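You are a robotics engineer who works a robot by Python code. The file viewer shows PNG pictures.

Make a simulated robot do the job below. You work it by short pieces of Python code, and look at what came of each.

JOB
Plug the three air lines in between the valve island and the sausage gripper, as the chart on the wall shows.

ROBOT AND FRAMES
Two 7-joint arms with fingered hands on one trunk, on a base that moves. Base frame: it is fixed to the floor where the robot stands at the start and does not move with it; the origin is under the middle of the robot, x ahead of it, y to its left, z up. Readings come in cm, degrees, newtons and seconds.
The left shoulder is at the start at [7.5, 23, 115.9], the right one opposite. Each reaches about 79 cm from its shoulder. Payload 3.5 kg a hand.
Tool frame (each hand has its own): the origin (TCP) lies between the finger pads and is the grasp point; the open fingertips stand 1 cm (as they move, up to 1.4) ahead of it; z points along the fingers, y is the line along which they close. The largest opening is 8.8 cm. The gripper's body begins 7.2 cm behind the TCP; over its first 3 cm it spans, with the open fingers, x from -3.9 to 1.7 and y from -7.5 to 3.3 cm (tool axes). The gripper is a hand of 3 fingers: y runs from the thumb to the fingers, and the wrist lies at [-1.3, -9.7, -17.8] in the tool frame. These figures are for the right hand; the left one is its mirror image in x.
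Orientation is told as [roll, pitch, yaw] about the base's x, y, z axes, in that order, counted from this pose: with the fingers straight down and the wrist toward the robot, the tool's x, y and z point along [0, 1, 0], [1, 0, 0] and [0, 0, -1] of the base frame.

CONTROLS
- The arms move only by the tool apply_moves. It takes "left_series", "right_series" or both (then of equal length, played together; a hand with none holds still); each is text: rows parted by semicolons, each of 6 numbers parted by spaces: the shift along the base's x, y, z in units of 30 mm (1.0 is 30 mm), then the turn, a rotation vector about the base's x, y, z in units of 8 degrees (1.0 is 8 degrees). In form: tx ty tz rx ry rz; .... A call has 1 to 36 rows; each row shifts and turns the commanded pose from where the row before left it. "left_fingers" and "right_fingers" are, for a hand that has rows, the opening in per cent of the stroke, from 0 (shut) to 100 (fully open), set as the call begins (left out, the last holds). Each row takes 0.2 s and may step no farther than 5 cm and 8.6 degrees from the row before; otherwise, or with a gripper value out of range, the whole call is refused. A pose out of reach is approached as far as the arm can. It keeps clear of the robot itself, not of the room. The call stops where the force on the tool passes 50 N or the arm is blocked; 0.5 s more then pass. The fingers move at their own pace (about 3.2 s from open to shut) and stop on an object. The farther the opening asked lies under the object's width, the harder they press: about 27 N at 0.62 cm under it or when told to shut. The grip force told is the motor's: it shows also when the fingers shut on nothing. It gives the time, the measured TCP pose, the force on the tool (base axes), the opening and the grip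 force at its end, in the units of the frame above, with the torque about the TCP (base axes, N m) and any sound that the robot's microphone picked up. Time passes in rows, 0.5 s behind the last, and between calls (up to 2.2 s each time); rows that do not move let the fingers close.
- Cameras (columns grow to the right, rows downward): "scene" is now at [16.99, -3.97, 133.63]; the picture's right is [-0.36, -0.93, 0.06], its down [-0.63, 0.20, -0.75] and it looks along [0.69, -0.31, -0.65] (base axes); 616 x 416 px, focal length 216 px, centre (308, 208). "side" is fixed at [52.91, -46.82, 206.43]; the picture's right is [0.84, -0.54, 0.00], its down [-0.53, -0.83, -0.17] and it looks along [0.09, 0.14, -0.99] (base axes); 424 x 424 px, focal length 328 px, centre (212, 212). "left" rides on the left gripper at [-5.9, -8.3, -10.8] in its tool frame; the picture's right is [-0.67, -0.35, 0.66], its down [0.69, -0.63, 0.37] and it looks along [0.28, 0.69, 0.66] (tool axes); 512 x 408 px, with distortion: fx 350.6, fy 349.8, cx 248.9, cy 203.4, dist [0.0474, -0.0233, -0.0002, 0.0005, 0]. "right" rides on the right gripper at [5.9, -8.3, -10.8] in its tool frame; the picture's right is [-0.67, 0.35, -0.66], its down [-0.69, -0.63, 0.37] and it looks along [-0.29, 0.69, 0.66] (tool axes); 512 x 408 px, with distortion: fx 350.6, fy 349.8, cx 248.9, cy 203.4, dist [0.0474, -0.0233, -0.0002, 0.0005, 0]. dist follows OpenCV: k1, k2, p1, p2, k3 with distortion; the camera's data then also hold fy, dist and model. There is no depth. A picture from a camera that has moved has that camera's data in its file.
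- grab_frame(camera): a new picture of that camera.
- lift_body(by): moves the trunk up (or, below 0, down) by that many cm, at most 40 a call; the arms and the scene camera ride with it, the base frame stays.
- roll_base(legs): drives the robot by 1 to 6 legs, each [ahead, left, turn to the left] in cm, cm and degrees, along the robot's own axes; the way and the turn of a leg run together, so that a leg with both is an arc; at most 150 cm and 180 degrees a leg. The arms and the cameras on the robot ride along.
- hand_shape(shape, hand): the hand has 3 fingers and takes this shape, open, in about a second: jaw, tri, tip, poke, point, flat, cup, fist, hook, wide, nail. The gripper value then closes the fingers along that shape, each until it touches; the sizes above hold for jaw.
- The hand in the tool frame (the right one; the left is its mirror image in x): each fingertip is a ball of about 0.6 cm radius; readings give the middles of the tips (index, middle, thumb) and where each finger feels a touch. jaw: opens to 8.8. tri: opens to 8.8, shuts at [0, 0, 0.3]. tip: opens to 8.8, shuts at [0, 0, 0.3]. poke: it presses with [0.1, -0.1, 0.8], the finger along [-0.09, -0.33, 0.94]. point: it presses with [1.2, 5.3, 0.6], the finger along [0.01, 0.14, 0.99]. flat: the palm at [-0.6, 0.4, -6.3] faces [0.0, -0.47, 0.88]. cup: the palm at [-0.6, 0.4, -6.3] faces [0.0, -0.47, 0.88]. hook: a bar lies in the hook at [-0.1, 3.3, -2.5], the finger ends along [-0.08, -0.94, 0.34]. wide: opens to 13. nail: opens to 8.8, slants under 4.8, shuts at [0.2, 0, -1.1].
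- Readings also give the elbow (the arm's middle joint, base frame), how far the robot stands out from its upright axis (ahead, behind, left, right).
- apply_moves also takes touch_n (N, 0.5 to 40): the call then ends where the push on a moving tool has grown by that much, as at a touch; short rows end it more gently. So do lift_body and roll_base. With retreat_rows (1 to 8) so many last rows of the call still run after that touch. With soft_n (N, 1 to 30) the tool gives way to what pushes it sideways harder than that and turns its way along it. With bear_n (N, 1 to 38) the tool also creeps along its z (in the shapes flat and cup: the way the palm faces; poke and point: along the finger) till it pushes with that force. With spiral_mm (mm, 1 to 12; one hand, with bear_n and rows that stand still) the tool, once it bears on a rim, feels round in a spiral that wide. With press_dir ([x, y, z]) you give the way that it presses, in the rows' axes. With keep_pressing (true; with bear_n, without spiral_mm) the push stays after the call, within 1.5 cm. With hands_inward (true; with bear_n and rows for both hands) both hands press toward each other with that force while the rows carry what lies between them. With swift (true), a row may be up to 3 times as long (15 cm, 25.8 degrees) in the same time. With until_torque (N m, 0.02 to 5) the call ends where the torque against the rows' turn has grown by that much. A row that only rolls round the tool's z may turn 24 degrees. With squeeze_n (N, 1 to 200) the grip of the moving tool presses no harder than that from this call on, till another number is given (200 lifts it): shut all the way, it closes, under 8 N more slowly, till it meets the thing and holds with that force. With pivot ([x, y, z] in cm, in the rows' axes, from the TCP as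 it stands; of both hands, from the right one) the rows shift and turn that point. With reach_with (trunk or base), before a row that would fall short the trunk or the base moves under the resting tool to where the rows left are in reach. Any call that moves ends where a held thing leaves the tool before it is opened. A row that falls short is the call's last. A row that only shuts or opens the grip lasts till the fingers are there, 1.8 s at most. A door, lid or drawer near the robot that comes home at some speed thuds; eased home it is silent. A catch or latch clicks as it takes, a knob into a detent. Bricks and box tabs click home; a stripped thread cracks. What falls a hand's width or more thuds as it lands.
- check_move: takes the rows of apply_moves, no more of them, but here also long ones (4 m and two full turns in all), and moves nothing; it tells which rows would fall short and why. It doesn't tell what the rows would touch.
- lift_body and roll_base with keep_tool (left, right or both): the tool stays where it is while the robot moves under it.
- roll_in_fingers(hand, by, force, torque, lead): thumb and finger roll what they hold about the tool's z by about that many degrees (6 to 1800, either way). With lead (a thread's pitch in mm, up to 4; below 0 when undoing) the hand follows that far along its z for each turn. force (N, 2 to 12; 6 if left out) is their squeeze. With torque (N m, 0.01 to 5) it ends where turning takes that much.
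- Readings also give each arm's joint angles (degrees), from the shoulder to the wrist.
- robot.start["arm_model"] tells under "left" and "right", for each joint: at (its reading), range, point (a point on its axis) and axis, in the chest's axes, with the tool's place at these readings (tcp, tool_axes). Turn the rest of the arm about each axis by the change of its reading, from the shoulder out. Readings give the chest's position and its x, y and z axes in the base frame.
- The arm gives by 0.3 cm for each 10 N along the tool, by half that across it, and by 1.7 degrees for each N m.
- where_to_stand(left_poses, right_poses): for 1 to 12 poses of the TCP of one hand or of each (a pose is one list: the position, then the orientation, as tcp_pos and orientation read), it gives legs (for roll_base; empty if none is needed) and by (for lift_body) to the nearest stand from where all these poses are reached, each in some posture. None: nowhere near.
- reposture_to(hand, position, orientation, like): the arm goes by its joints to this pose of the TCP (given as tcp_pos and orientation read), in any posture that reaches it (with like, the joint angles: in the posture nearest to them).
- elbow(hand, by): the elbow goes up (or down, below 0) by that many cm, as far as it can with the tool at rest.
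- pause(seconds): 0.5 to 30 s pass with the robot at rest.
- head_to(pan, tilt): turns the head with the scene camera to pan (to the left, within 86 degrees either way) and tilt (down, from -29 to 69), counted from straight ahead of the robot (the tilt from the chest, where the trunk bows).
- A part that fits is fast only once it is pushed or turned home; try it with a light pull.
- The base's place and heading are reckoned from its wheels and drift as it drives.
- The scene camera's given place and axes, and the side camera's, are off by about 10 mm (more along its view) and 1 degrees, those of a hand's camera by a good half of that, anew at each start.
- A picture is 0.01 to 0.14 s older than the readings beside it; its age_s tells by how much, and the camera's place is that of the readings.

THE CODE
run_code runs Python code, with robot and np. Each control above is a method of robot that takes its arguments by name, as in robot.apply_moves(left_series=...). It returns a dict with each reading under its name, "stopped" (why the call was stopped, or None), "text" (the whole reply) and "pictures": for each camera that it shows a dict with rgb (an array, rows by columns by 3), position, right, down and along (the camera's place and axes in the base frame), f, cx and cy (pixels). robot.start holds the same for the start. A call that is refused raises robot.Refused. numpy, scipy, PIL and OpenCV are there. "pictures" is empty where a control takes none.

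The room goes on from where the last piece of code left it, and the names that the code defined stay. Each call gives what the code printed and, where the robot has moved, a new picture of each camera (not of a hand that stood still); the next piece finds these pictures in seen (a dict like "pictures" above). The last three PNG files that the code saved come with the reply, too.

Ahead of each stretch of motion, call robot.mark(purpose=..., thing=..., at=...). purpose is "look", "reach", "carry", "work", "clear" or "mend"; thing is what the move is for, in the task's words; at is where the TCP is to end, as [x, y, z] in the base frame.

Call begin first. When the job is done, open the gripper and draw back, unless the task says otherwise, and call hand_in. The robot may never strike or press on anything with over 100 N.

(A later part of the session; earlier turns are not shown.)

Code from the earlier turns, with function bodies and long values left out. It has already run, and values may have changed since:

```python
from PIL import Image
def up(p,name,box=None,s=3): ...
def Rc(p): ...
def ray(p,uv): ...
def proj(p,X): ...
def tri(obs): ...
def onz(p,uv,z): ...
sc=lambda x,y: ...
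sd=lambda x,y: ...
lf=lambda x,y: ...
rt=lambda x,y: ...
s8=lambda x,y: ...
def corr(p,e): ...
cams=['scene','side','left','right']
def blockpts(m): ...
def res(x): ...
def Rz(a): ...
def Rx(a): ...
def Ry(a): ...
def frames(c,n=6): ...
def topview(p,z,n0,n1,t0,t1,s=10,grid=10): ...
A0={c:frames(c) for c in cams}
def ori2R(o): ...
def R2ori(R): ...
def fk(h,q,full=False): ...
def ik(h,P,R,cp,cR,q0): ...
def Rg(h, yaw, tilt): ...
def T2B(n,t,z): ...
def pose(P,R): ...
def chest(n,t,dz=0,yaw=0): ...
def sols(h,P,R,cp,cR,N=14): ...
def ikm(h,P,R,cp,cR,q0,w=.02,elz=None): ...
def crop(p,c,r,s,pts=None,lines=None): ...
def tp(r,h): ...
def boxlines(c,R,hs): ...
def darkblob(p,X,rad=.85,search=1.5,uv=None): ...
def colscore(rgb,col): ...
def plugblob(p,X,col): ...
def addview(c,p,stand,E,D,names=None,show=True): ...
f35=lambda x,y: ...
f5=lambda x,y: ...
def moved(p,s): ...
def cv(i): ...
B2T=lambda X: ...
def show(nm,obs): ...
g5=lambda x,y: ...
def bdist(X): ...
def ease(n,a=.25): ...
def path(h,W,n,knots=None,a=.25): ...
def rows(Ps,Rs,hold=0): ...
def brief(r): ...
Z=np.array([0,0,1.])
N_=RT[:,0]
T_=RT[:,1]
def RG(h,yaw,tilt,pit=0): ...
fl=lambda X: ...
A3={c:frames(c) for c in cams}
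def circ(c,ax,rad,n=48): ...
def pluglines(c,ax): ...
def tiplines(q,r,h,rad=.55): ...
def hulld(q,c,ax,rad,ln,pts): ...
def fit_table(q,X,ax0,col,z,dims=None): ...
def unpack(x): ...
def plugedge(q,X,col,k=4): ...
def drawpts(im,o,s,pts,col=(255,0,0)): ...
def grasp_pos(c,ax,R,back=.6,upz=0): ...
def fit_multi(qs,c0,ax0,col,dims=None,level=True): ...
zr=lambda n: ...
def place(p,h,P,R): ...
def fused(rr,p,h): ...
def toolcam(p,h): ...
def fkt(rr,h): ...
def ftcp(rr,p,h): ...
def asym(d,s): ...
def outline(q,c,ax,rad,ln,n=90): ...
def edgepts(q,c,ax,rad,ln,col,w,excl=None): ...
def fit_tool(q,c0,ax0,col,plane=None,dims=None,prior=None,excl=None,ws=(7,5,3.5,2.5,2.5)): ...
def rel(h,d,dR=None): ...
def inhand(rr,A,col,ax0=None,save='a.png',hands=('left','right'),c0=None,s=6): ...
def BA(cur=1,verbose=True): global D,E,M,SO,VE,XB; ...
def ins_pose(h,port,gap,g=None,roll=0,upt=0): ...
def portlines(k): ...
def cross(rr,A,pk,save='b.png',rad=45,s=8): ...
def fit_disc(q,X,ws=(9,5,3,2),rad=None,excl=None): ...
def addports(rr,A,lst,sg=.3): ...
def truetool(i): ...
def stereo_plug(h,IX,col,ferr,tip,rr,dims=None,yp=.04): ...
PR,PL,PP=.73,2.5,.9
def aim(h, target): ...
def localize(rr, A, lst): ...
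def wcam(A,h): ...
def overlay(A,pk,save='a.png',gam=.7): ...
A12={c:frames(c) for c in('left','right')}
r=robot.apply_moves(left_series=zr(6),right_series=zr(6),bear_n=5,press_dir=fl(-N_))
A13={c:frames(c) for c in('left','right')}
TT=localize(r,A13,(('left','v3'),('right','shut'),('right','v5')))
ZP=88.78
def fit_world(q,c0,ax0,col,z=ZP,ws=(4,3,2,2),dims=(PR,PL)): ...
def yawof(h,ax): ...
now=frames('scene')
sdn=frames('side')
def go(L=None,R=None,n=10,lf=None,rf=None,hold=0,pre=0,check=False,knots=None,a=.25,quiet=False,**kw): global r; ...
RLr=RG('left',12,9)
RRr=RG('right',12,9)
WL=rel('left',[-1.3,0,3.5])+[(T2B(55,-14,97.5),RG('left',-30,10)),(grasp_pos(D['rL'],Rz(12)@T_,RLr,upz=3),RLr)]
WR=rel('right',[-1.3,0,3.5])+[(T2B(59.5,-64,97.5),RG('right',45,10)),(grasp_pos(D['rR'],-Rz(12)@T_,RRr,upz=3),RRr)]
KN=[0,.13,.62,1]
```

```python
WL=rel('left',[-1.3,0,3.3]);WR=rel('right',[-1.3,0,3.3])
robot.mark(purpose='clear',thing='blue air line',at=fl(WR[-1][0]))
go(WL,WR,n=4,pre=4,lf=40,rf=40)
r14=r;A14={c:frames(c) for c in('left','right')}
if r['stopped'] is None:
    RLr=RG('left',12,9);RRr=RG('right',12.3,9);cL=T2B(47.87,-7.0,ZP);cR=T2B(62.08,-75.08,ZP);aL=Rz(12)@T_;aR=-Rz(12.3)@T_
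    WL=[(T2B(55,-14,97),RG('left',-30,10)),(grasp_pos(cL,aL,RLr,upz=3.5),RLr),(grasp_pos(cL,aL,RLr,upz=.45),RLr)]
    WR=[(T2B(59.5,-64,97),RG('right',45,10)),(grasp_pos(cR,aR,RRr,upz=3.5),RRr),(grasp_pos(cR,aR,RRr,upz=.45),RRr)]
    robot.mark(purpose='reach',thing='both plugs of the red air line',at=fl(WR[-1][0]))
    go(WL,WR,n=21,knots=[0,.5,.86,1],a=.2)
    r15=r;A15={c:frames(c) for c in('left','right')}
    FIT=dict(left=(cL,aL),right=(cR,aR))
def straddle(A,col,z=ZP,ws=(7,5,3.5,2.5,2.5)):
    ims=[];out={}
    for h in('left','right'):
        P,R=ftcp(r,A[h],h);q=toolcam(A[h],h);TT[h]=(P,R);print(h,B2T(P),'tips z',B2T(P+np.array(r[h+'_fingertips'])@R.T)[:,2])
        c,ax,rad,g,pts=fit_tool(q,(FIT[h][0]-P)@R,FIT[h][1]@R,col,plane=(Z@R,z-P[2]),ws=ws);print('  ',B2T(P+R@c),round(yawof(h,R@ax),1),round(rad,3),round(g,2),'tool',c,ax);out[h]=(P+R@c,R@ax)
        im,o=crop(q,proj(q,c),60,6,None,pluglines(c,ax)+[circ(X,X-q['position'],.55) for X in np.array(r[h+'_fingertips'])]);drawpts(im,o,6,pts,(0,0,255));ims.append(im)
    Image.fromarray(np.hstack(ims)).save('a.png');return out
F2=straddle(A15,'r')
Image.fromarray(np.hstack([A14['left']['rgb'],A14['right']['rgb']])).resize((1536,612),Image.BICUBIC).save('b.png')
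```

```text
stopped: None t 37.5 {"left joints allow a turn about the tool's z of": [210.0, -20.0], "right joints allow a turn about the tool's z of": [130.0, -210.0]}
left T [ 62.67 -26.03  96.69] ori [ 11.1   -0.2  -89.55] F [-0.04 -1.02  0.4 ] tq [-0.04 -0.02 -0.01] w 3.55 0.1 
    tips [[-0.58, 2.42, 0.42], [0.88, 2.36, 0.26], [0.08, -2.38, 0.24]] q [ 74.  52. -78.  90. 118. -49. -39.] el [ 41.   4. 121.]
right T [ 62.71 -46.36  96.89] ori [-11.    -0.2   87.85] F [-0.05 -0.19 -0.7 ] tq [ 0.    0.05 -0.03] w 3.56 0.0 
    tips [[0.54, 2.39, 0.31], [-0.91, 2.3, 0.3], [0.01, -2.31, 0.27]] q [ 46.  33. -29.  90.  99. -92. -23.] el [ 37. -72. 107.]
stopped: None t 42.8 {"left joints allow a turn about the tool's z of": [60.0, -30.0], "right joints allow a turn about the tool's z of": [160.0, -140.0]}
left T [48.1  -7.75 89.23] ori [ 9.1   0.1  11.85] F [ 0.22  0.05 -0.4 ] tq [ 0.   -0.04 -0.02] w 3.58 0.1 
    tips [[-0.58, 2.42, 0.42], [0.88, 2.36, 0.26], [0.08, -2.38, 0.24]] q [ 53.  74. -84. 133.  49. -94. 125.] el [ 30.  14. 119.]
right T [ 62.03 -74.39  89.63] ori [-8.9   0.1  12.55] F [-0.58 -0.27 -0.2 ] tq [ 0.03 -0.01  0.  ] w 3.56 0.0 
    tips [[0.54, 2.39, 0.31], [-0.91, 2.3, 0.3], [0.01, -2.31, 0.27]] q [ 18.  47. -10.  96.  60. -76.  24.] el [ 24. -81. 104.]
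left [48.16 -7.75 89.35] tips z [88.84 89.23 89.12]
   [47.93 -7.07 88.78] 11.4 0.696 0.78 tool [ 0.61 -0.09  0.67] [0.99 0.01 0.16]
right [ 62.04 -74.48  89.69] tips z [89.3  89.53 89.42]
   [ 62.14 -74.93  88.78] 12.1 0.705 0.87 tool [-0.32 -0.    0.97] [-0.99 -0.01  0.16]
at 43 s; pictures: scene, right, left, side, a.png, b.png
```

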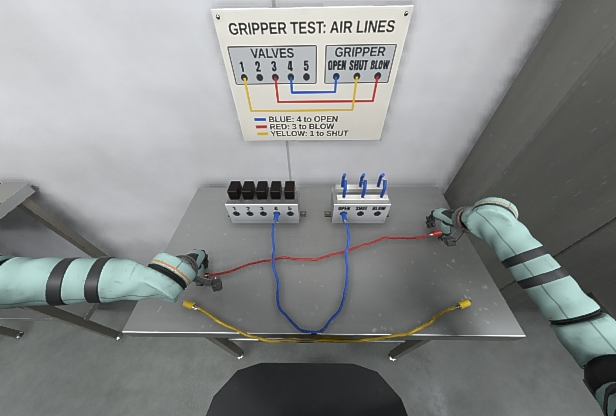

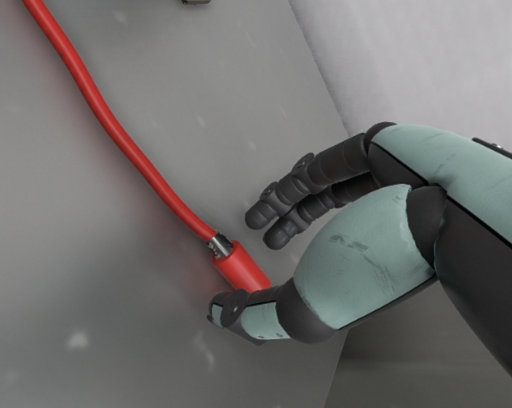

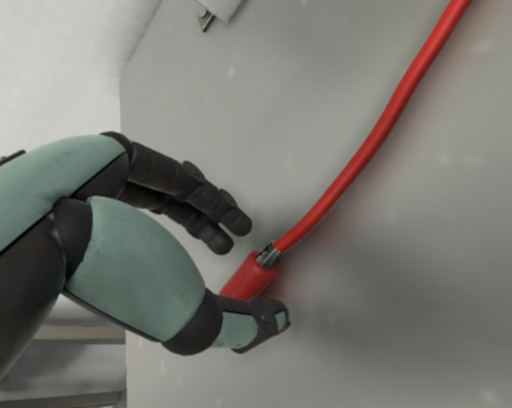

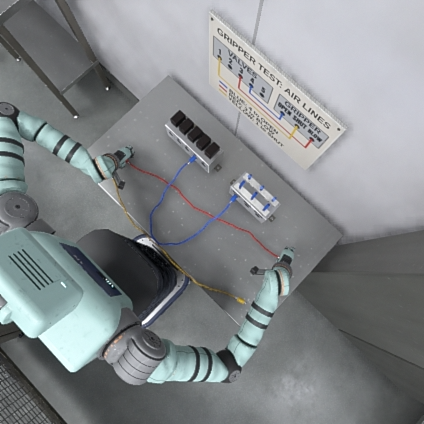

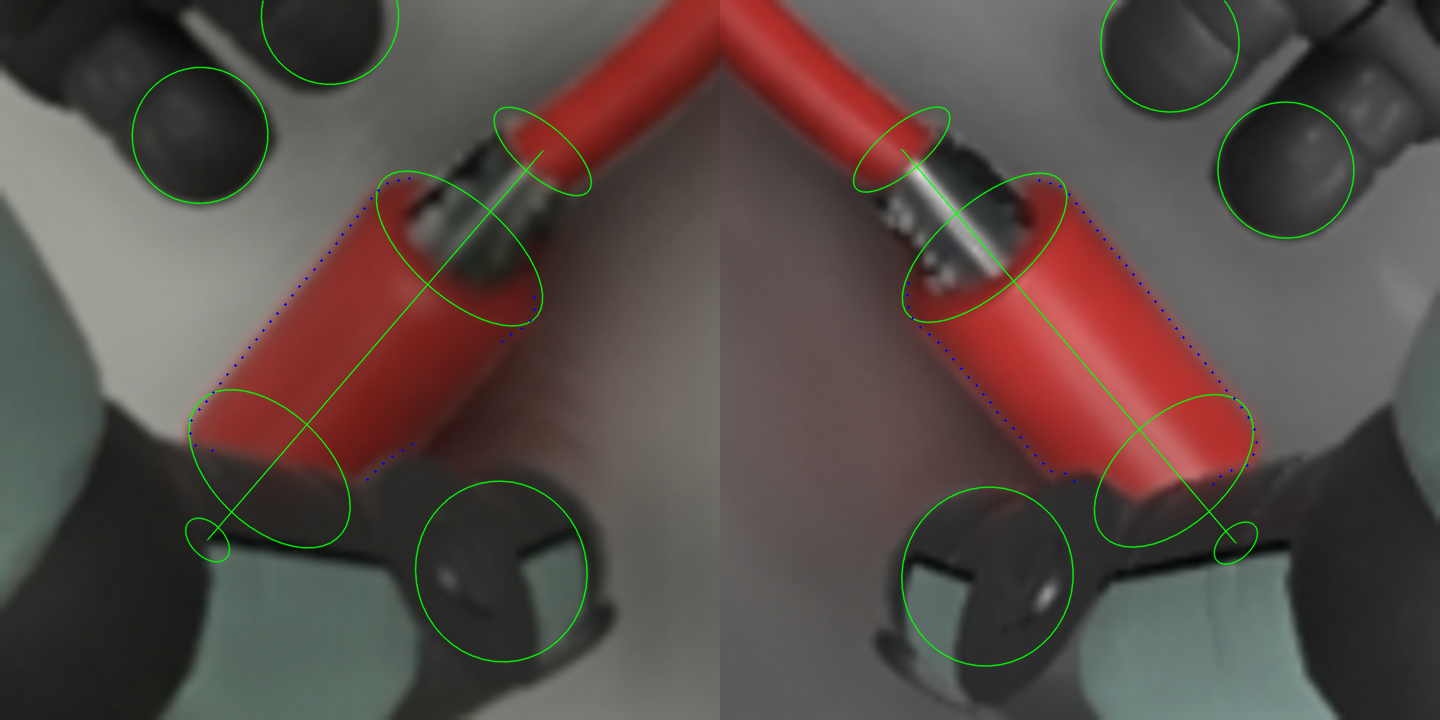

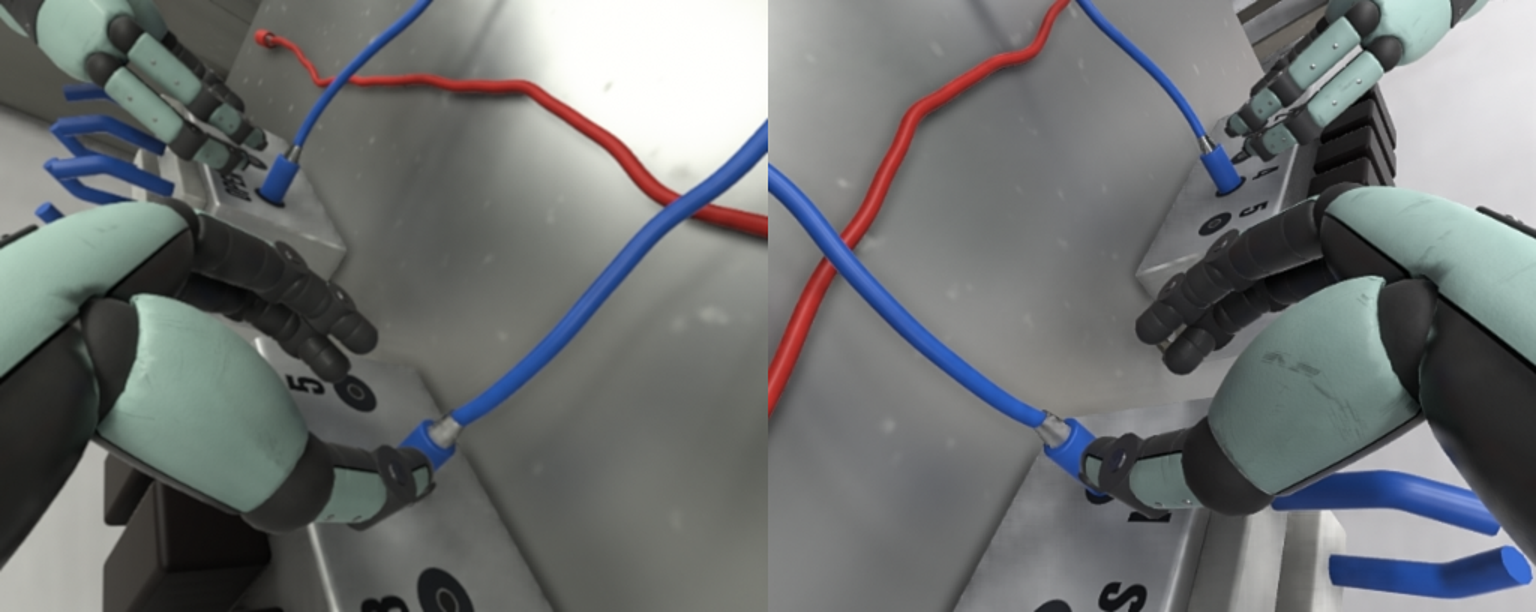

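```python
def settle(F2,tgt):
    W={}
    for h in('left','right'):
        P,R=TT[h];d=F2[h][0]-(P+R@np.array(tgt[h]));print(h,B2T(d));W[h]=rel(h,B2T(d))
    return W['left'],W['right']
go(*settle(F2,dict(left=[.5,-.04,.42],right=[-.45,-.03,.38])),n=3)
r16=r;A16={c:frames(c) for c in('left','right')};FIT=F2;F2=straddle(A16,'r')
```

```text
left [-0.08  0.13 -0.23]
right [ 0.02  0.04 -0.6 ]
stopped: None t 43.6 {'left_touch': [[-0.78, 2.52, 0.99], None, None], 'right_touch': [[0.85, 2.51, 1.04], None, None], "left joints allow a turn about the tool's z of": [60.0, -30.0], "right joints allow a turn about the tool's z of": [160.0, -130.0]}
left T [48.   -7.65 89.15] ori [ 9.1   0.1  11.85] F [1.16 0.13 0.9 ] tq [-0.   -0.01 -0.01] w 3.58 0.1 
    tips [[-0.58, 2.42, 0.42], [0.88, 2.36, 0.26], [0.08, -2.38, 0.24]] q [ 52.  74. -84. 133.  48. -94. 125.] el [ 31.  14. 119.]
right T [ 61.9  -74.45  89.16] ori [-9.    0.   12.55] F [1.06 0.57 1.6 ] tq [ 0.07 -0.04  0.  ] w 3.56 0.1 
    tips [[0.54, 2.39, 0.31], [-0.91, 2.3, 0.3], [0.01, -2.31, 0.27]] q [ 18.  47. -10.  96.  59. -75.  24.] el [ 24. -81. 104.]
left [47.99 -7.57 89.16] tips z [88.65 89.03 88.93]
   [48.09 -7.06 88.78] 12.1 0.632 0.8 tool [0.42 0.21 0.45] [ 0.99 -0.    0.16]
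right [ 62.01 -74.51  89.12] tips z [88.72 88.96 88.85]
   [ 62.08 -75.    88.78] 11.9 0.707 0.88 tool [-0.43 -0.03  0.41] [-0.99 -0.01  0.16]
at 44 s; pictures: scene, right, side, a.png
```

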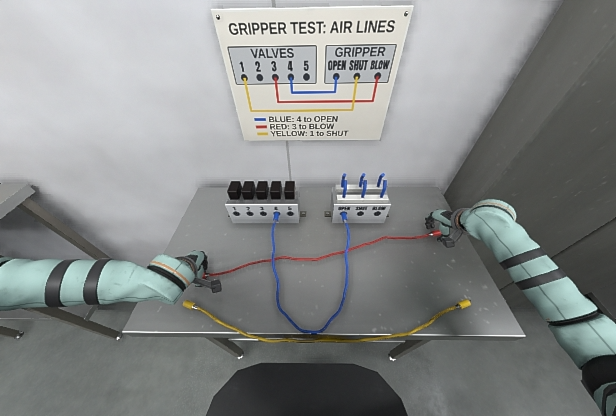

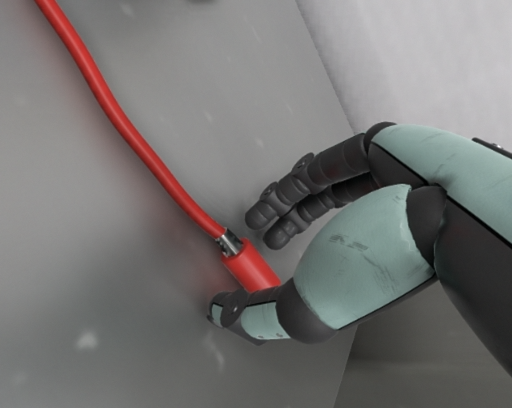

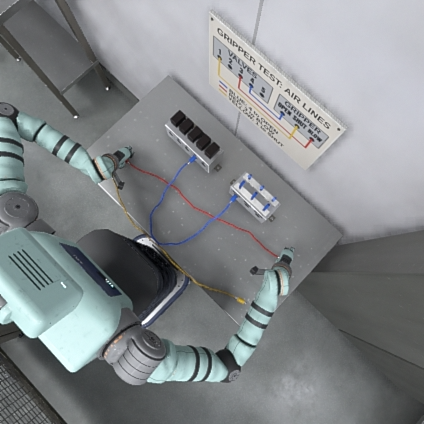

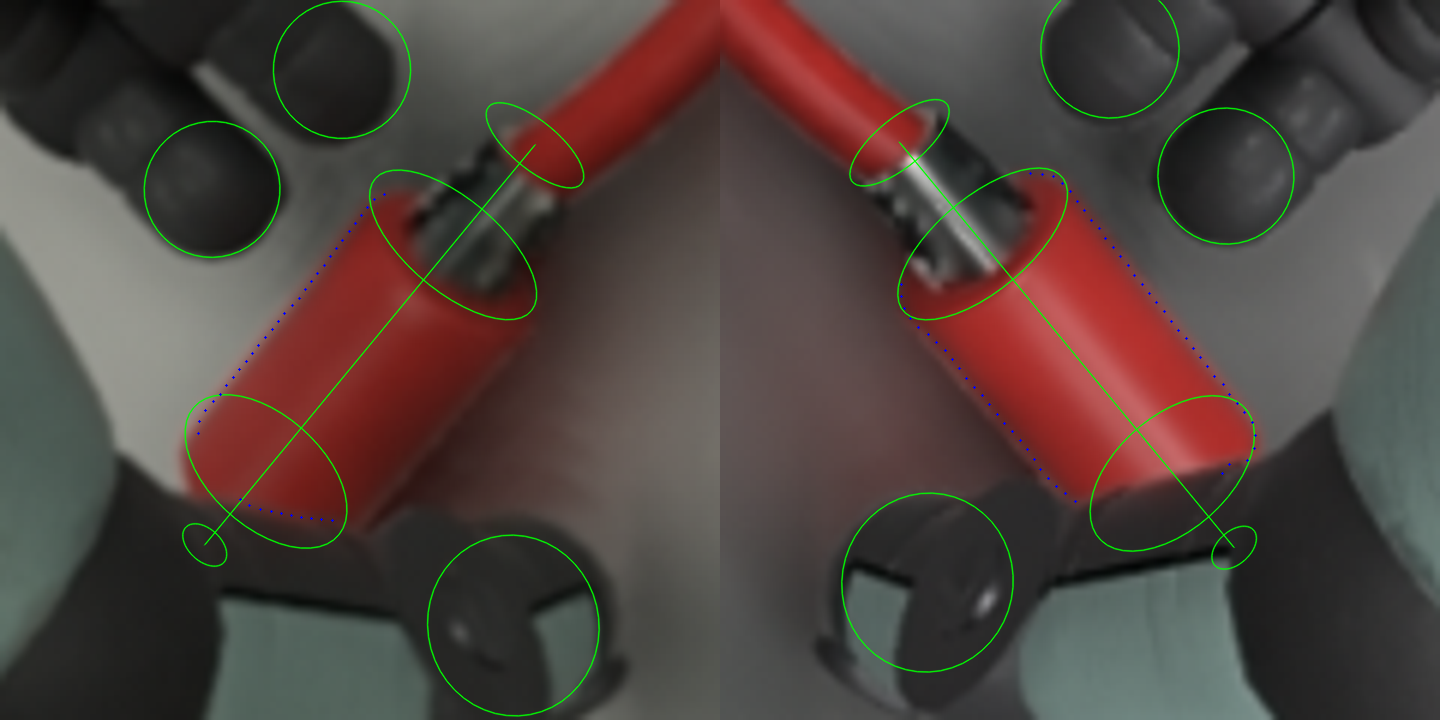

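```python
r=robot.apply_moves(left_series=zr(1),right_series=zr(1),left_fingers=0,right_fingers=0);brief(r)
r17=r;A17={c:frames(c) for c in('left','right')}
def inhand(rr,A,col,ax0=None,save='a.png',hands=('left','right'),c0=None,s=6):
    ims=[];out={}
    for h in hands:
        sg=1 if h=='left' else -1;q=toolcam(A[h],h);tc=rr.get(h+'_touch')
        tips=np.array(tc) if tc and all(t is not None for t in tc) else np.array(rr[h+'_fingertips'])
        ymid=((tips[0,1]*.63+tips[1,1]*.37)+tips[2,1])/2+.06
        a0=np.array([sg*.985,0,.17]) if ax0 is None else ax0[h];a0=a0/np.linalg.norm(a0)
        pr=lambda c,ax:[((c-ax*c[0]/ax[0])[1]-ymid)/.05*.4,(ax[1]-a0[1])/.03*.4,(ax[2]-a0[2])/.08*.4]
        c,ax,rad,g,pts=fit_tool(q,np.array([sg*.55,ymid,.5]) if c0 is None else c0[h],a0,col,dims=(PR,PL),prior=pr);out[h]=(c,ax)
        print(h,'c',c,'ax',ax.round(3).tolist(),'good',round(g,2),len(pts),'tip',c+ax*(PL/2+PP))
        im,o=crop(q,proj(q,c),60,s,None,pluglines(c,ax));drawpts(im,o,s,pts,(0,0,255));ims.append(im)
    Image.fromarray(np.hstack(ims)).save(save);return out
G=inhand(r,A17,'r')
WL=rel('left',[1,-.5,3.5])+[(T2B(55.5,-14,95),RG('left',-40,10)),ins_pose('left','v3',1.5)]
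WR=rel('right',[0,.7,3.5])+[(T2B(61,-65,95),RG('right',50,10)),ins_pose('right','blow',1.5)]
KN=[0,.12,.56,1];go(WL,WR,n=19,knots=KN,a=.18,check=True)
```

```text
stopped: None t 45.5 {'left_mean force': [0.53, 0.33, 1.56], 'left_touch': [[-0.64, 0.41, 0.47], [0.8, 0.52, 0.37], [0.08, -1.1, 0.17]], 'right_mean force': [0.87, 0.1, 3.66], 'right_touch': [[0.44, 0.57, 0.3], [-0.7, 0.48, 0.45], [0.11, -0.86, 0.38]], "left joints allow a turn about the tool's z of": [60.0, -30.0], "right joints allow a turn about the tool's z of": [160.0, -130.0]}
left T [48.05 -7.63 89.15] ori [ 9.    0.1  11.85] F [-0.98  0.64  2.5 ] tq [-0.02 -0.01  0.04] w 0.55 26.6 
    tips [[-0.46, 0.74, 0.39], [0.79, 0.87, 0.24], [-0.02, -1.42, 0.22]] q [ 52.  74. -84. 133.  48. -94. 125.] el [ 31.  14. 119.]
right T [ 61.89 -74.46  89.18] ori [-9.    0.   12.55] F [0.41 0.42 3.6 ] tq [-0.06  0.   -0.01] w 0.63 26.8 
    tips [[0.48, 0.76, 0.31], [-0.85, 0.76, 0.28], [0.04, -1.28, 0.16]] q [ 18.  47. -10.  96.  59. -75.  24.] el [ 24. -81. 104.]
left c [ 0.55 -0.25  0.47] ax [0.994, 0.011, 0.104] good 0.96 25 tip [ 2.69 -0.22  0.7 ]
right c [-0.55 -0.08  0.6 ] ax [-0.985, -0.006, 0.172] good 0.81 26 tip [-2.67 -0.09  0.96]
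left_series max step 1.6512531423134371 7.539918896115529
right_series max step 1.5535772494472235 5.863219920828486
every row is in reach
left fingertips at the last pose, as now bent (base frame): [[65.3, -7.8, 92.8], [66.5, -7.6, 93.0], [65.2, -5.6, 93.1]]
right fingertips at the last pose, as now bent (base frame): [[73.2, -40.3, 92.7], [74.5, -40.0, 93.0], [74.1, -42.2, 92.9]]
at 46 s; pictures: scene, right, left, side, a.png
```

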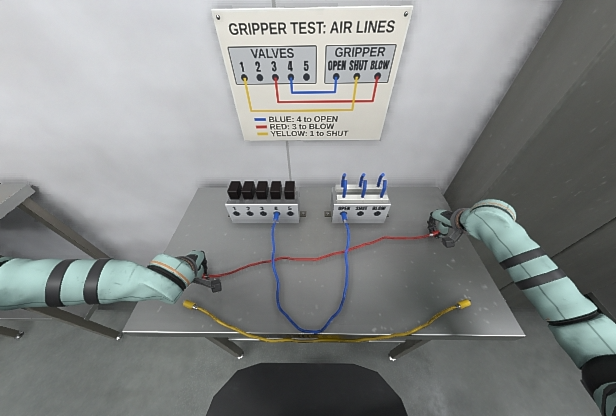

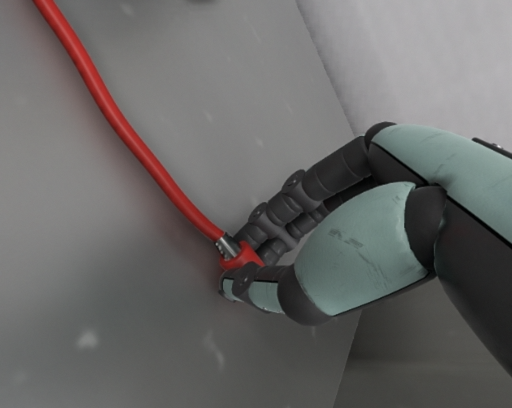

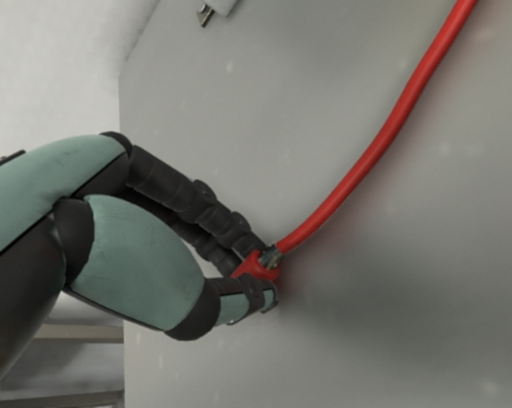

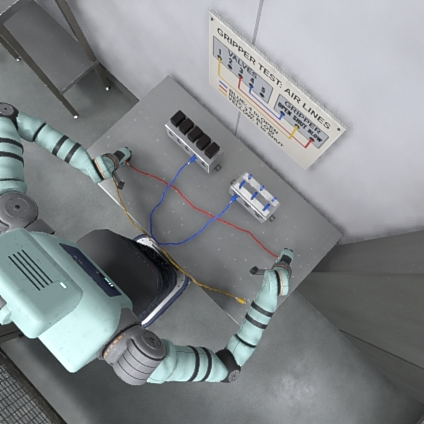

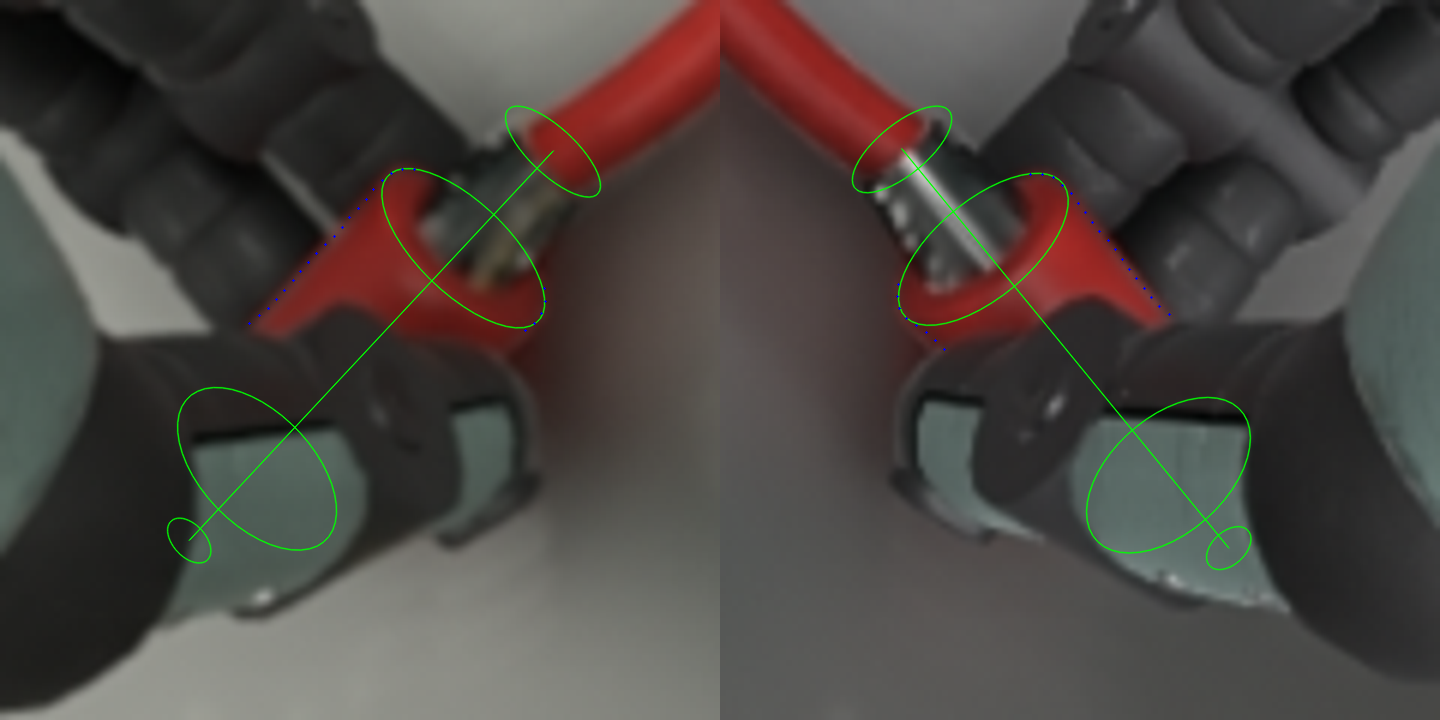

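```python
G['left']=(G['left'][0],np.array([.988,.04,.15]));WL[-1]=ins_pose('left','v3',1.5)
robot.mark(purpose='carry',thing='red air line to valve port 3 and gripper port BLOW',at=fl(WR[-1][0]))
go(WL,WR,n=19,knots=KN,a=.18)
r18=r;A18={c:frames(c) for c in cams};G=inhand(r,A18,'r',save='b.png')
TT=localize(r,A18,(('left','v3'),('left','v2'),('left','shut'),('left','blow'),('right','blow'),('right','v3'),('right','v5')))
overlay(A18,dict(left='v3',right='blow'))
```

```text
stopped: None t 49.7 {'left_touch': [[-0.49, 0.39, 0.43], [0.76, 0.25, 0.39], [-0.23, -1.0, 0.31]], 'right_touch': [[0.52, 0.62, 0.27], [-0.77, 0.47, 0.45], [0.06, -0.84, 0.2]], "left joints allow a turn about the tool's z of": [210.0, -20.0], "right joints allow a turn about the tool's z of": [160.0, -190.0]}
left T [ 62.09 -22.08  93.18] ori [  8.4   -0.1  -87.65] F [ 0.39 -0.09  0.  ] tq [ 0.04 -0.02 -0.03] w 0.42 27.4 
    tips [[-0.46, 0.74, 0.39], [0.76, 0.56, 0.25], [-0.24, -1.38, 0.25]] q [ 73.  56. -84.  88. 126. -45. -48.] el [ 40.   5. 121.]
right T [ 62.48 -57.06  93.11] ori [-9.7   0.1  90.05] F [0.02 0.51 0.5 ] tq [-0.01  0.02 -0.02] w 0.62 26.8 
    tips [[0.56, 0.93, 0.36], [-0.85, 0.76, 0.28], [0.21, -1.25, 0.23]] q [ 39.  42. -24.  84. 109. -94. -40.] el [ 34. -77. 107.]
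left c [ 0.44 -0.23  0.62] ax [0.981, -0.014, 0.195] good 0.91 23 tip [ 2.55 -0.26  1.03]
right c [-0.49 -0.05  0.58] ax [-0.974, -0.014, 0.228] good 0.91 23 tip [-2.59 -0.08  1.07]
left v3 [-0.16  0.03] 27 1.0
left v2 [-0.17  0.04] 21 1.0
left shut [-0.28 -0.03] 34 0.97
left blow [-0.32 -0.01] 39 0.95
  corr [ 0.01  0.16 -0.03] [-0.03  0.01  0.06]
right blow [0.08 0.02] 34 1.0
right v3 [ 0.26 -0.04] 20 1.0
right v5 [ 0.22 -0.02] 52 1.0
  corr [ 0.02 -0.05 -0.03] [ 0.03  0.01 -0.05]
left cross origin (326, 1) tip [ 64.81 -21.54  92.54] port [ 66.49 -21.86  92.86] axis [0.997, 0.056, -0.047]
right cross origin (110, 1) tip [ 65.2  -57.15  92.47] port [ 66.48 -57.07  92.85] axis [0.998, -0.013, -0.061]
at 50 s; pictures: scene, right, left, side, b.png, a.png
```

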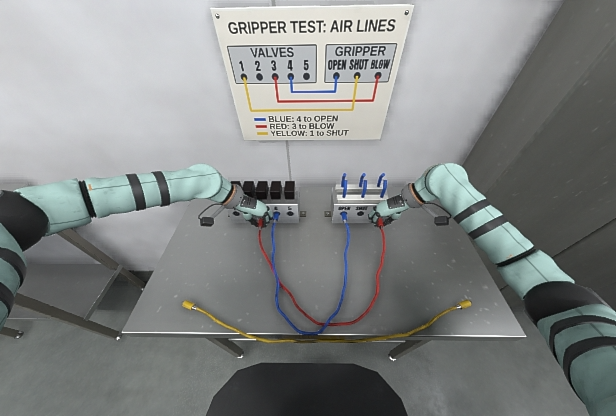

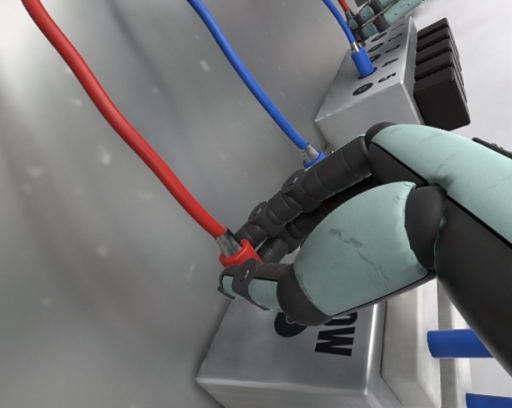

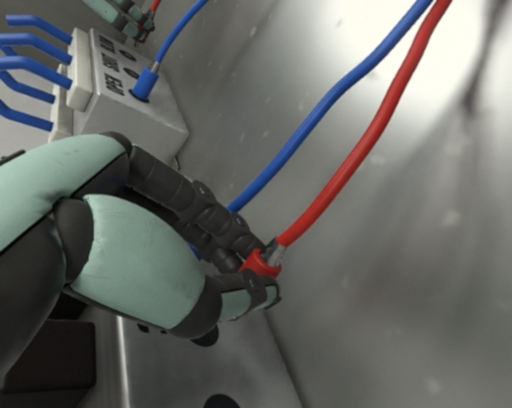

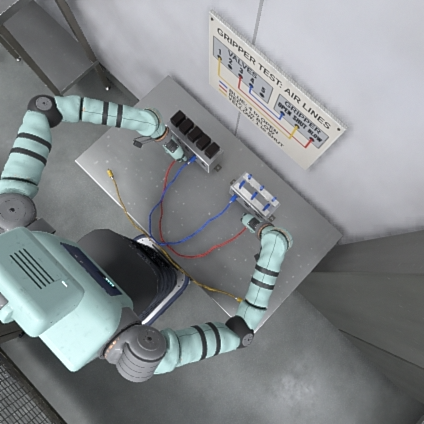

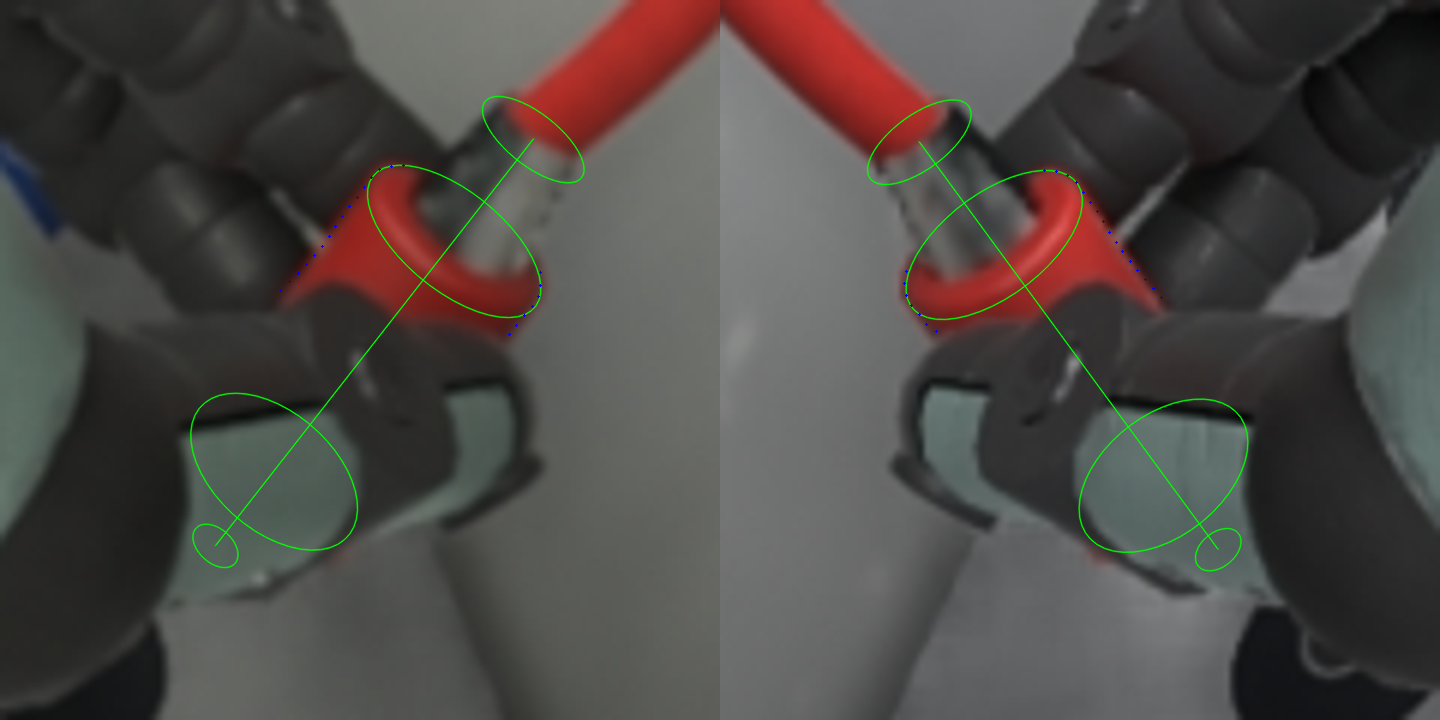

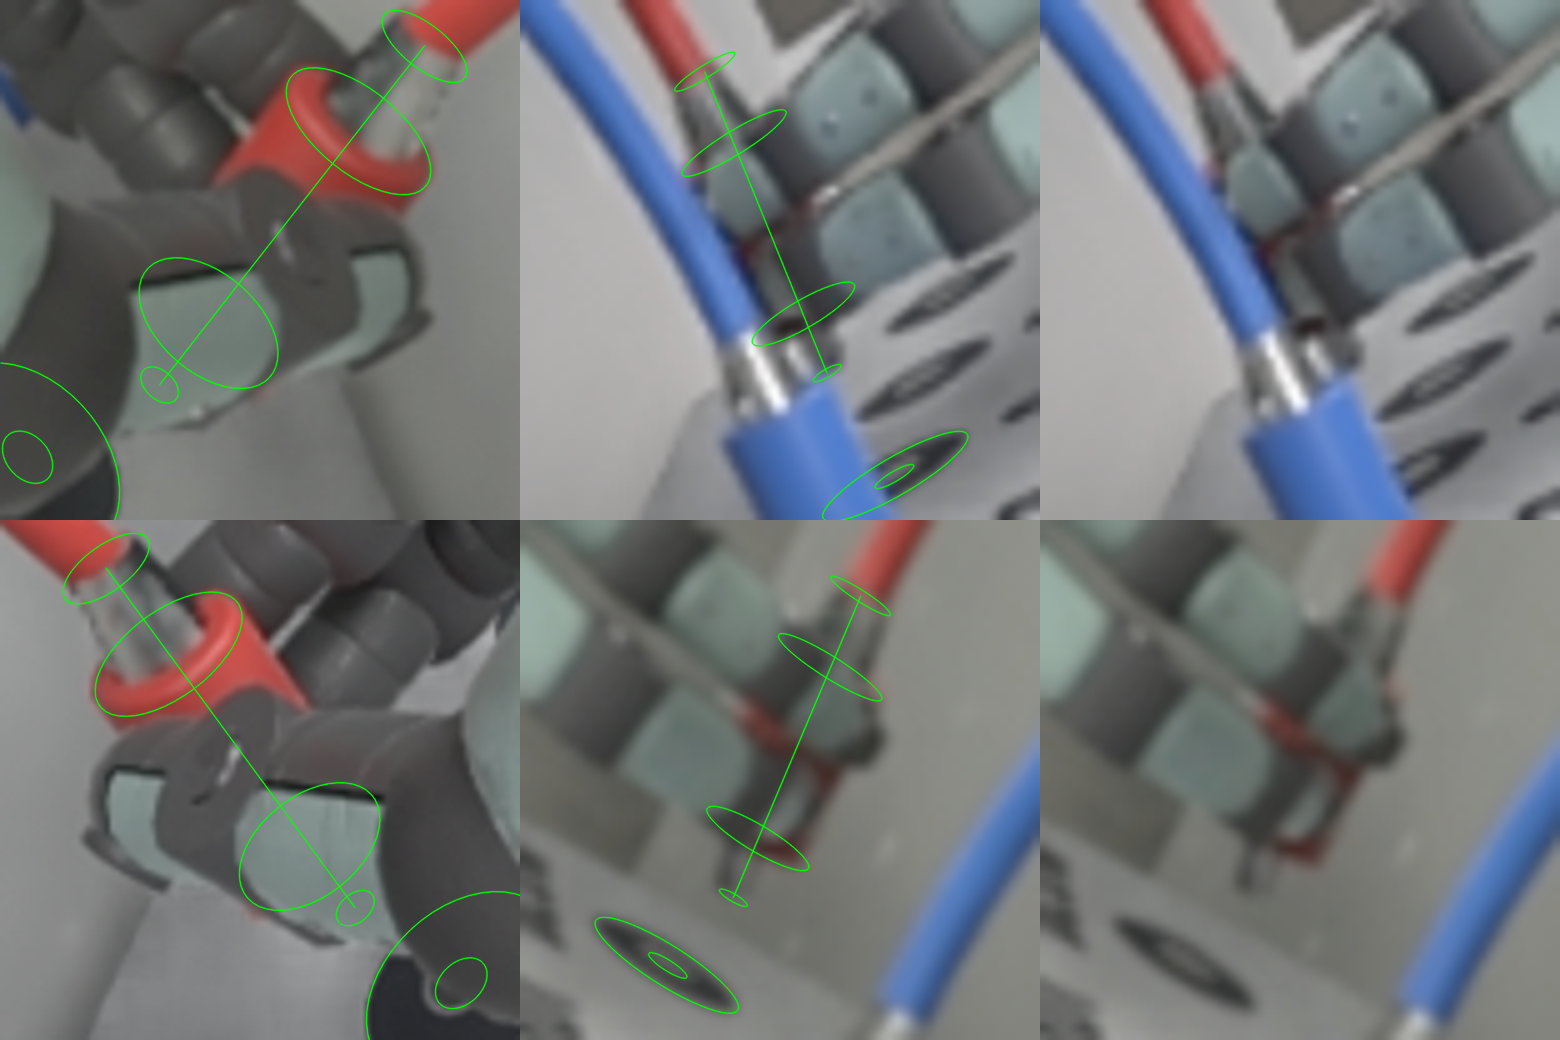

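```python
def stereo2(h,A,col,ferr,tip,rim=None,yp=.05):
    o='right' if h=='left' else 'left';P,R=TT[h];qo=wcam(A,o);q=toolcam(A[h],h);c0,a0=G[h]
    def pr(c,ax):
        u1=proj(qo,P+R@(c-ax*(PL/2+.95)));u2=proj(qo,P+R@(c+ax*(PL/2+PP-.22)));d=(u2-u1)/np.linalg.norm(u2-u1);n=np.array([-d[1],d[0]]);out=[ax[1]/yp*.4]
        for u,m in((u1,ferr),(u2,tip)):
            if m is not None:out+=[(u-m)@n*2,(u-m)@d*.1]
        if rim is not None:out+=list(hulld(q,c,ax,PR,PL,np.atleast_2d(rim))*1.2)
        return out
    c,ax,rad,g,pts=fit_tool(q,c0,a0,col,prior=pr,ws=(4,3,2.5,2.5))
    print(h,'c',c,'ax',ax.round(3).tolist(),'rad',round(rad,3),'good',round(g,2),len(pts),np.array(pr(c,ax)),'tip',c+ax*(PL/2+PP));return c,ax
org={h:np.round(proj(toolcam(A18[h],h),G[h][0])-60) for h in G}
G['left']=stereo2('left',A18,'r',np.array([326+171/8.125,1+82/8.125]),np.array([326+306/8.125,1+355/8.125]),org['left']+np.array([338,562])/6)
G['right']=stereo2('right',A18,'r',np.array([110+345/8.125,1+73/8.125]),np.array([110+216/8.125,1+358/8.125]),org['right']+np.array([378,562])/6)
overlay(A18,dict(left='v3',right='blow'))
ims=[]
for h in G:
    q=toolcam(A18[h],h);q['rgb']=(255*(q['rgb']/255.)**.6).astype(np.uint8);ims.append(crop(q,proj(q,G[h][0]),48,8,None,pluglines(*G[h]))[0])
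Image.fromarray(np.hstack(ims)).save('b.png')
```

```text
left c [ 0.48 -0.24  0.67] ax [0.983, -0.108, 0.149] rad 0.736 good 0.83 24 [-0.86 -0.03  0.11 -0.04 -0.    0.44] tip [ 2.6  -0.47  0.99]
right c [-0.5  -0.11  0.58] ax [-0.973, -0.077, 0.217] rad 0.734 good 0.83 24 [-0.62 -0.01  0.13  0.08 -0.    0.44] tip [-2.59 -0.27  1.05]
left cross origin (326, 1) tip [ 64.84 -21.33  92.59] port [ 66.49 -21.86  92.86] axis [0.989, 0.151, -0.002]
right cross origin (110, 1) tip [ 65.2  -57.34  92.49] port [ 66.48 -57.07  92.85] axis [0.996, -0.076, -0.05]
at 50 s; pictures: a.png, b.png
```

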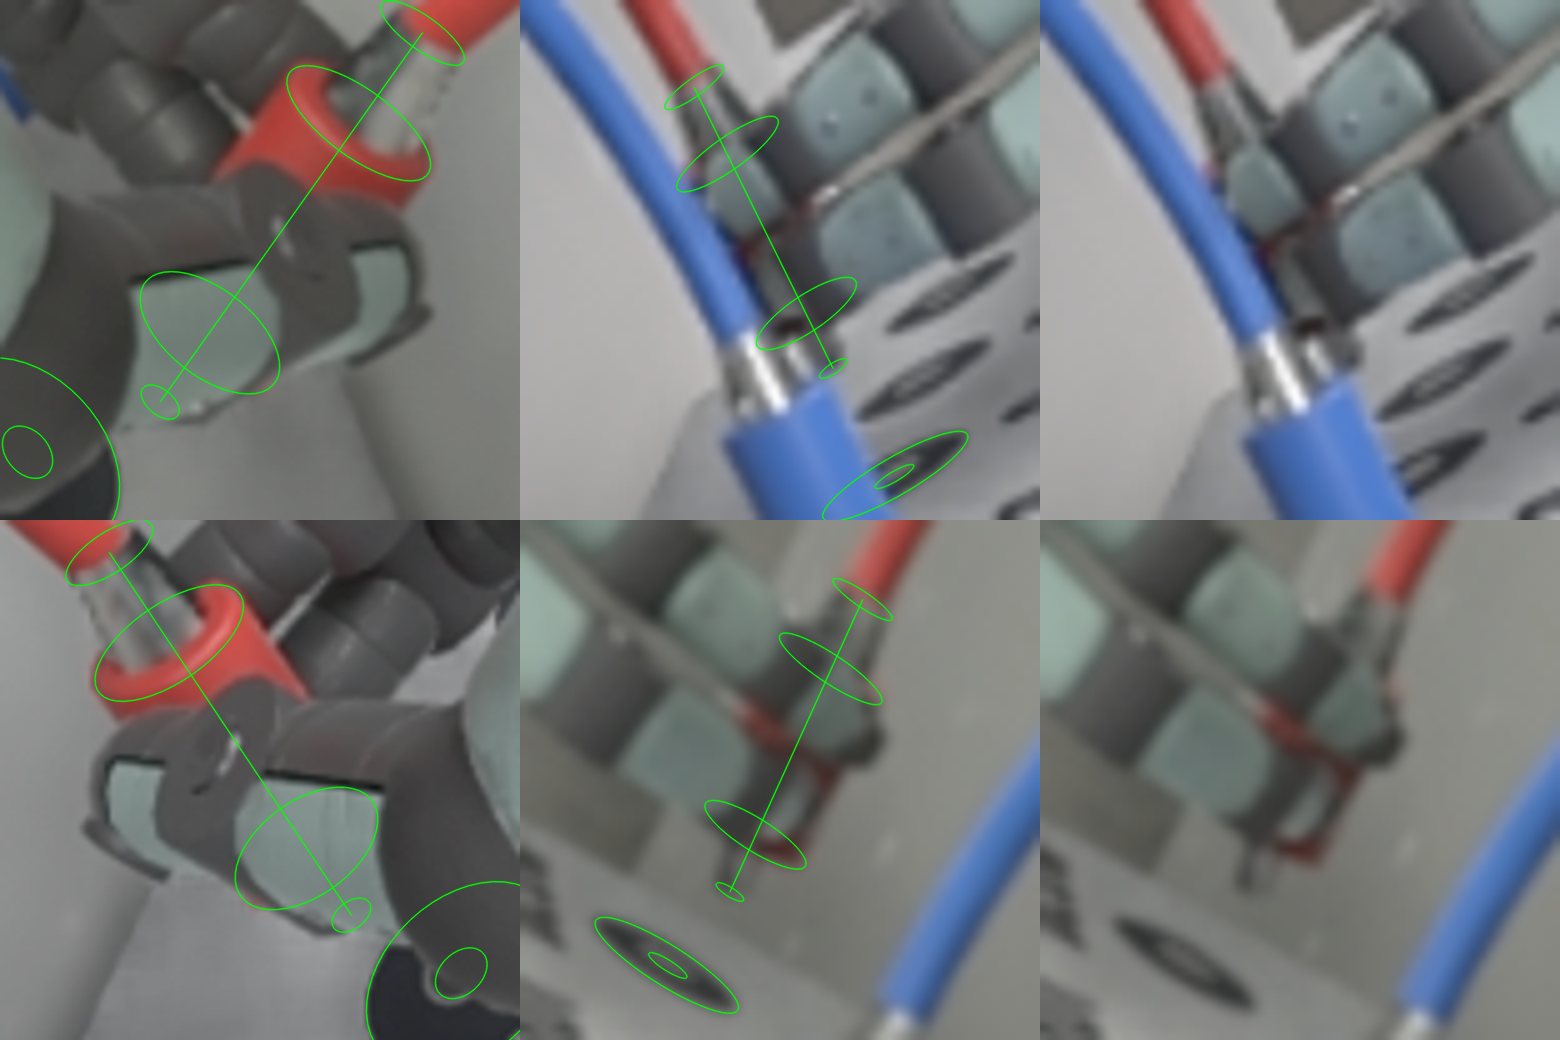

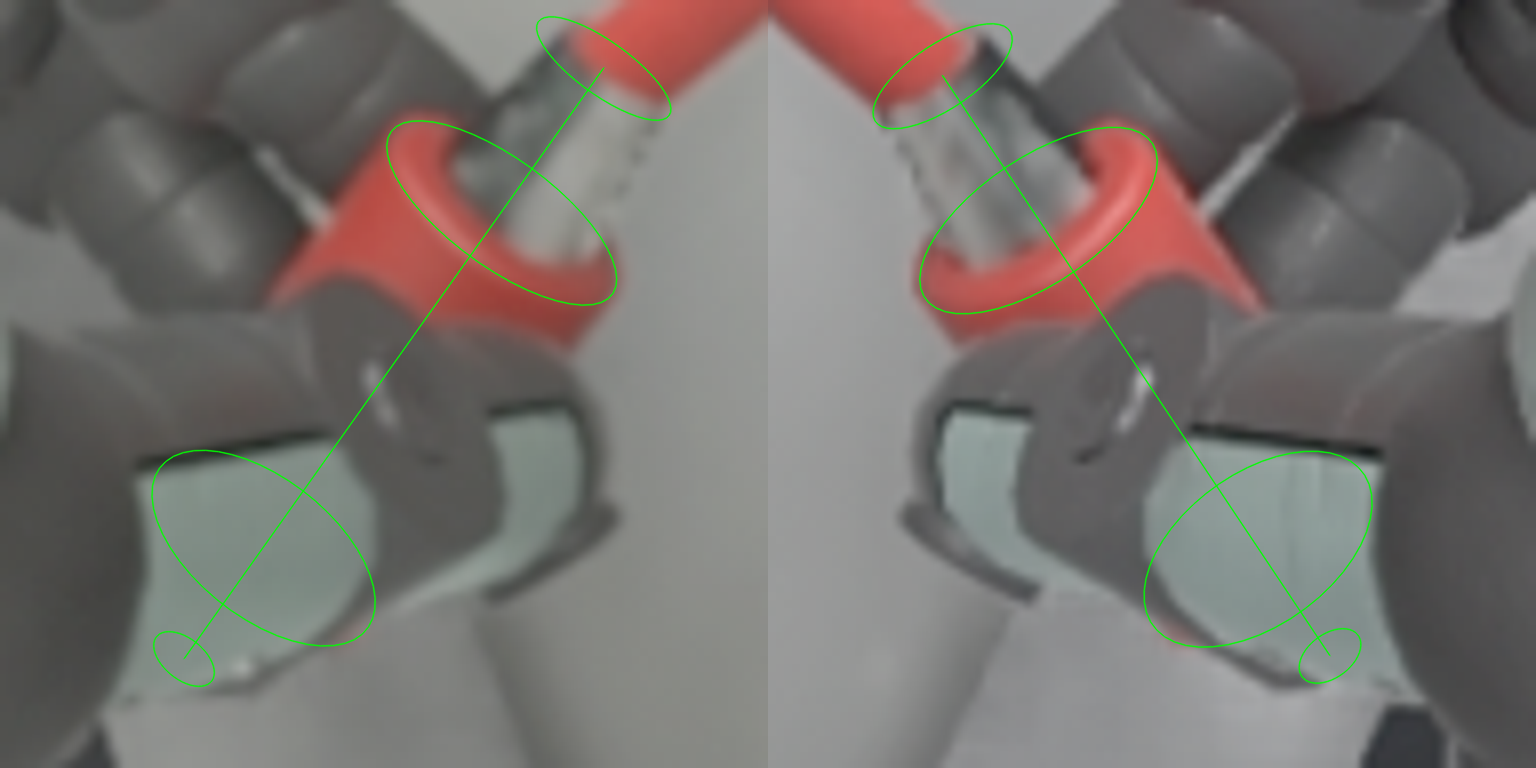

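```python
WL=aim('left',ins_pose('left','v3',.3));WR=aim('right',ins_pose('right','blow',.3))
robot.mark(purpose='carry',thing='red air line plugs to port 3 and BLOW',at=fl(WR[-1][0]))
go(WL,WR,n=4)
r19=r;A19={c:frames(c) for c in cams}
TT=localize(r,A19,(('left','v2'),('left','shut'),('left','blow'),('right','blow'),('right','v5')))
overlay(A19,dict(left='v3',right='blow'))
```

```text
stopped: None t 50.8 {'left_touch': [[-0.51, 0.46, 0.43], [0.87, 0.44, 0.43], [0.12, -1.03, 0.32]], 'right_touch': [[0.51, 0.65, 0.31], [-0.89, 0.55, 0.42], [0.18, -0.84, 0.27]], "left joints allow a turn about the tool's z of": [190.0, -30.0], "right joints allow a turn about the tool's z of": [150.0, -190.0]}
left T [ 63.41 -22.3   93.41] ori [  8.7    0.3  -96.25] F [-0.4   0.92 -0.5 ] tq [-0.03  0.01  0.  ] w 0.43 26.7 
    tips [[-0.46, 0.74, 0.39], [0.86, 0.7, 0.29], [0.15, -1.32, 0.19]] q [ 72.  52. -81.  80. 134. -55. -59.] el [ 41.   4. 120.]
right T [ 63.24 -56.89  93.26] ori [-12.6    0.2   94.45] F [-0.66  0.26  0.8 ] tq [-0.01  0.02  0.03] w 0.62 27.1 
    tips [[0.56, 0.93, 0.36], [-0.85, 0.76, 0.28], [0.21, -1.25, 0.23]] q [ 40.  40. -23.  82. 110. -94. -46.] el [ 34. -76. 107.]
left v2 [-0.19  0.09] 30 1.0
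left shut [-0.31 -0.01] 29 1.0
left blow [-0.34  0.04] 41 0.95
  corr [ 0.    0.18 -0.08] [-0.04  0.01  0.05]
right blow [0.02 0.01] 33 1.0
right v5 [ 0.3  -0.04] 46 1.0
  corr [ 0.02  0.   -0.03] [-0.02  0.01 -0.1 ]
left cross origin (336, 28) tip [ 66.16 -21.9   92.8 ] port [ 66.49 -21.86  92.86] axis [1.0, -0.0, 0.003]
right cross origin (90, 40) tip [ 66.05 -57.09  92.81] port [ 66.48 -57.07  92.85] axis [1.0, -0.001, 0.002]
at 51 s; pictures: scene, right, left, side, a.png
```

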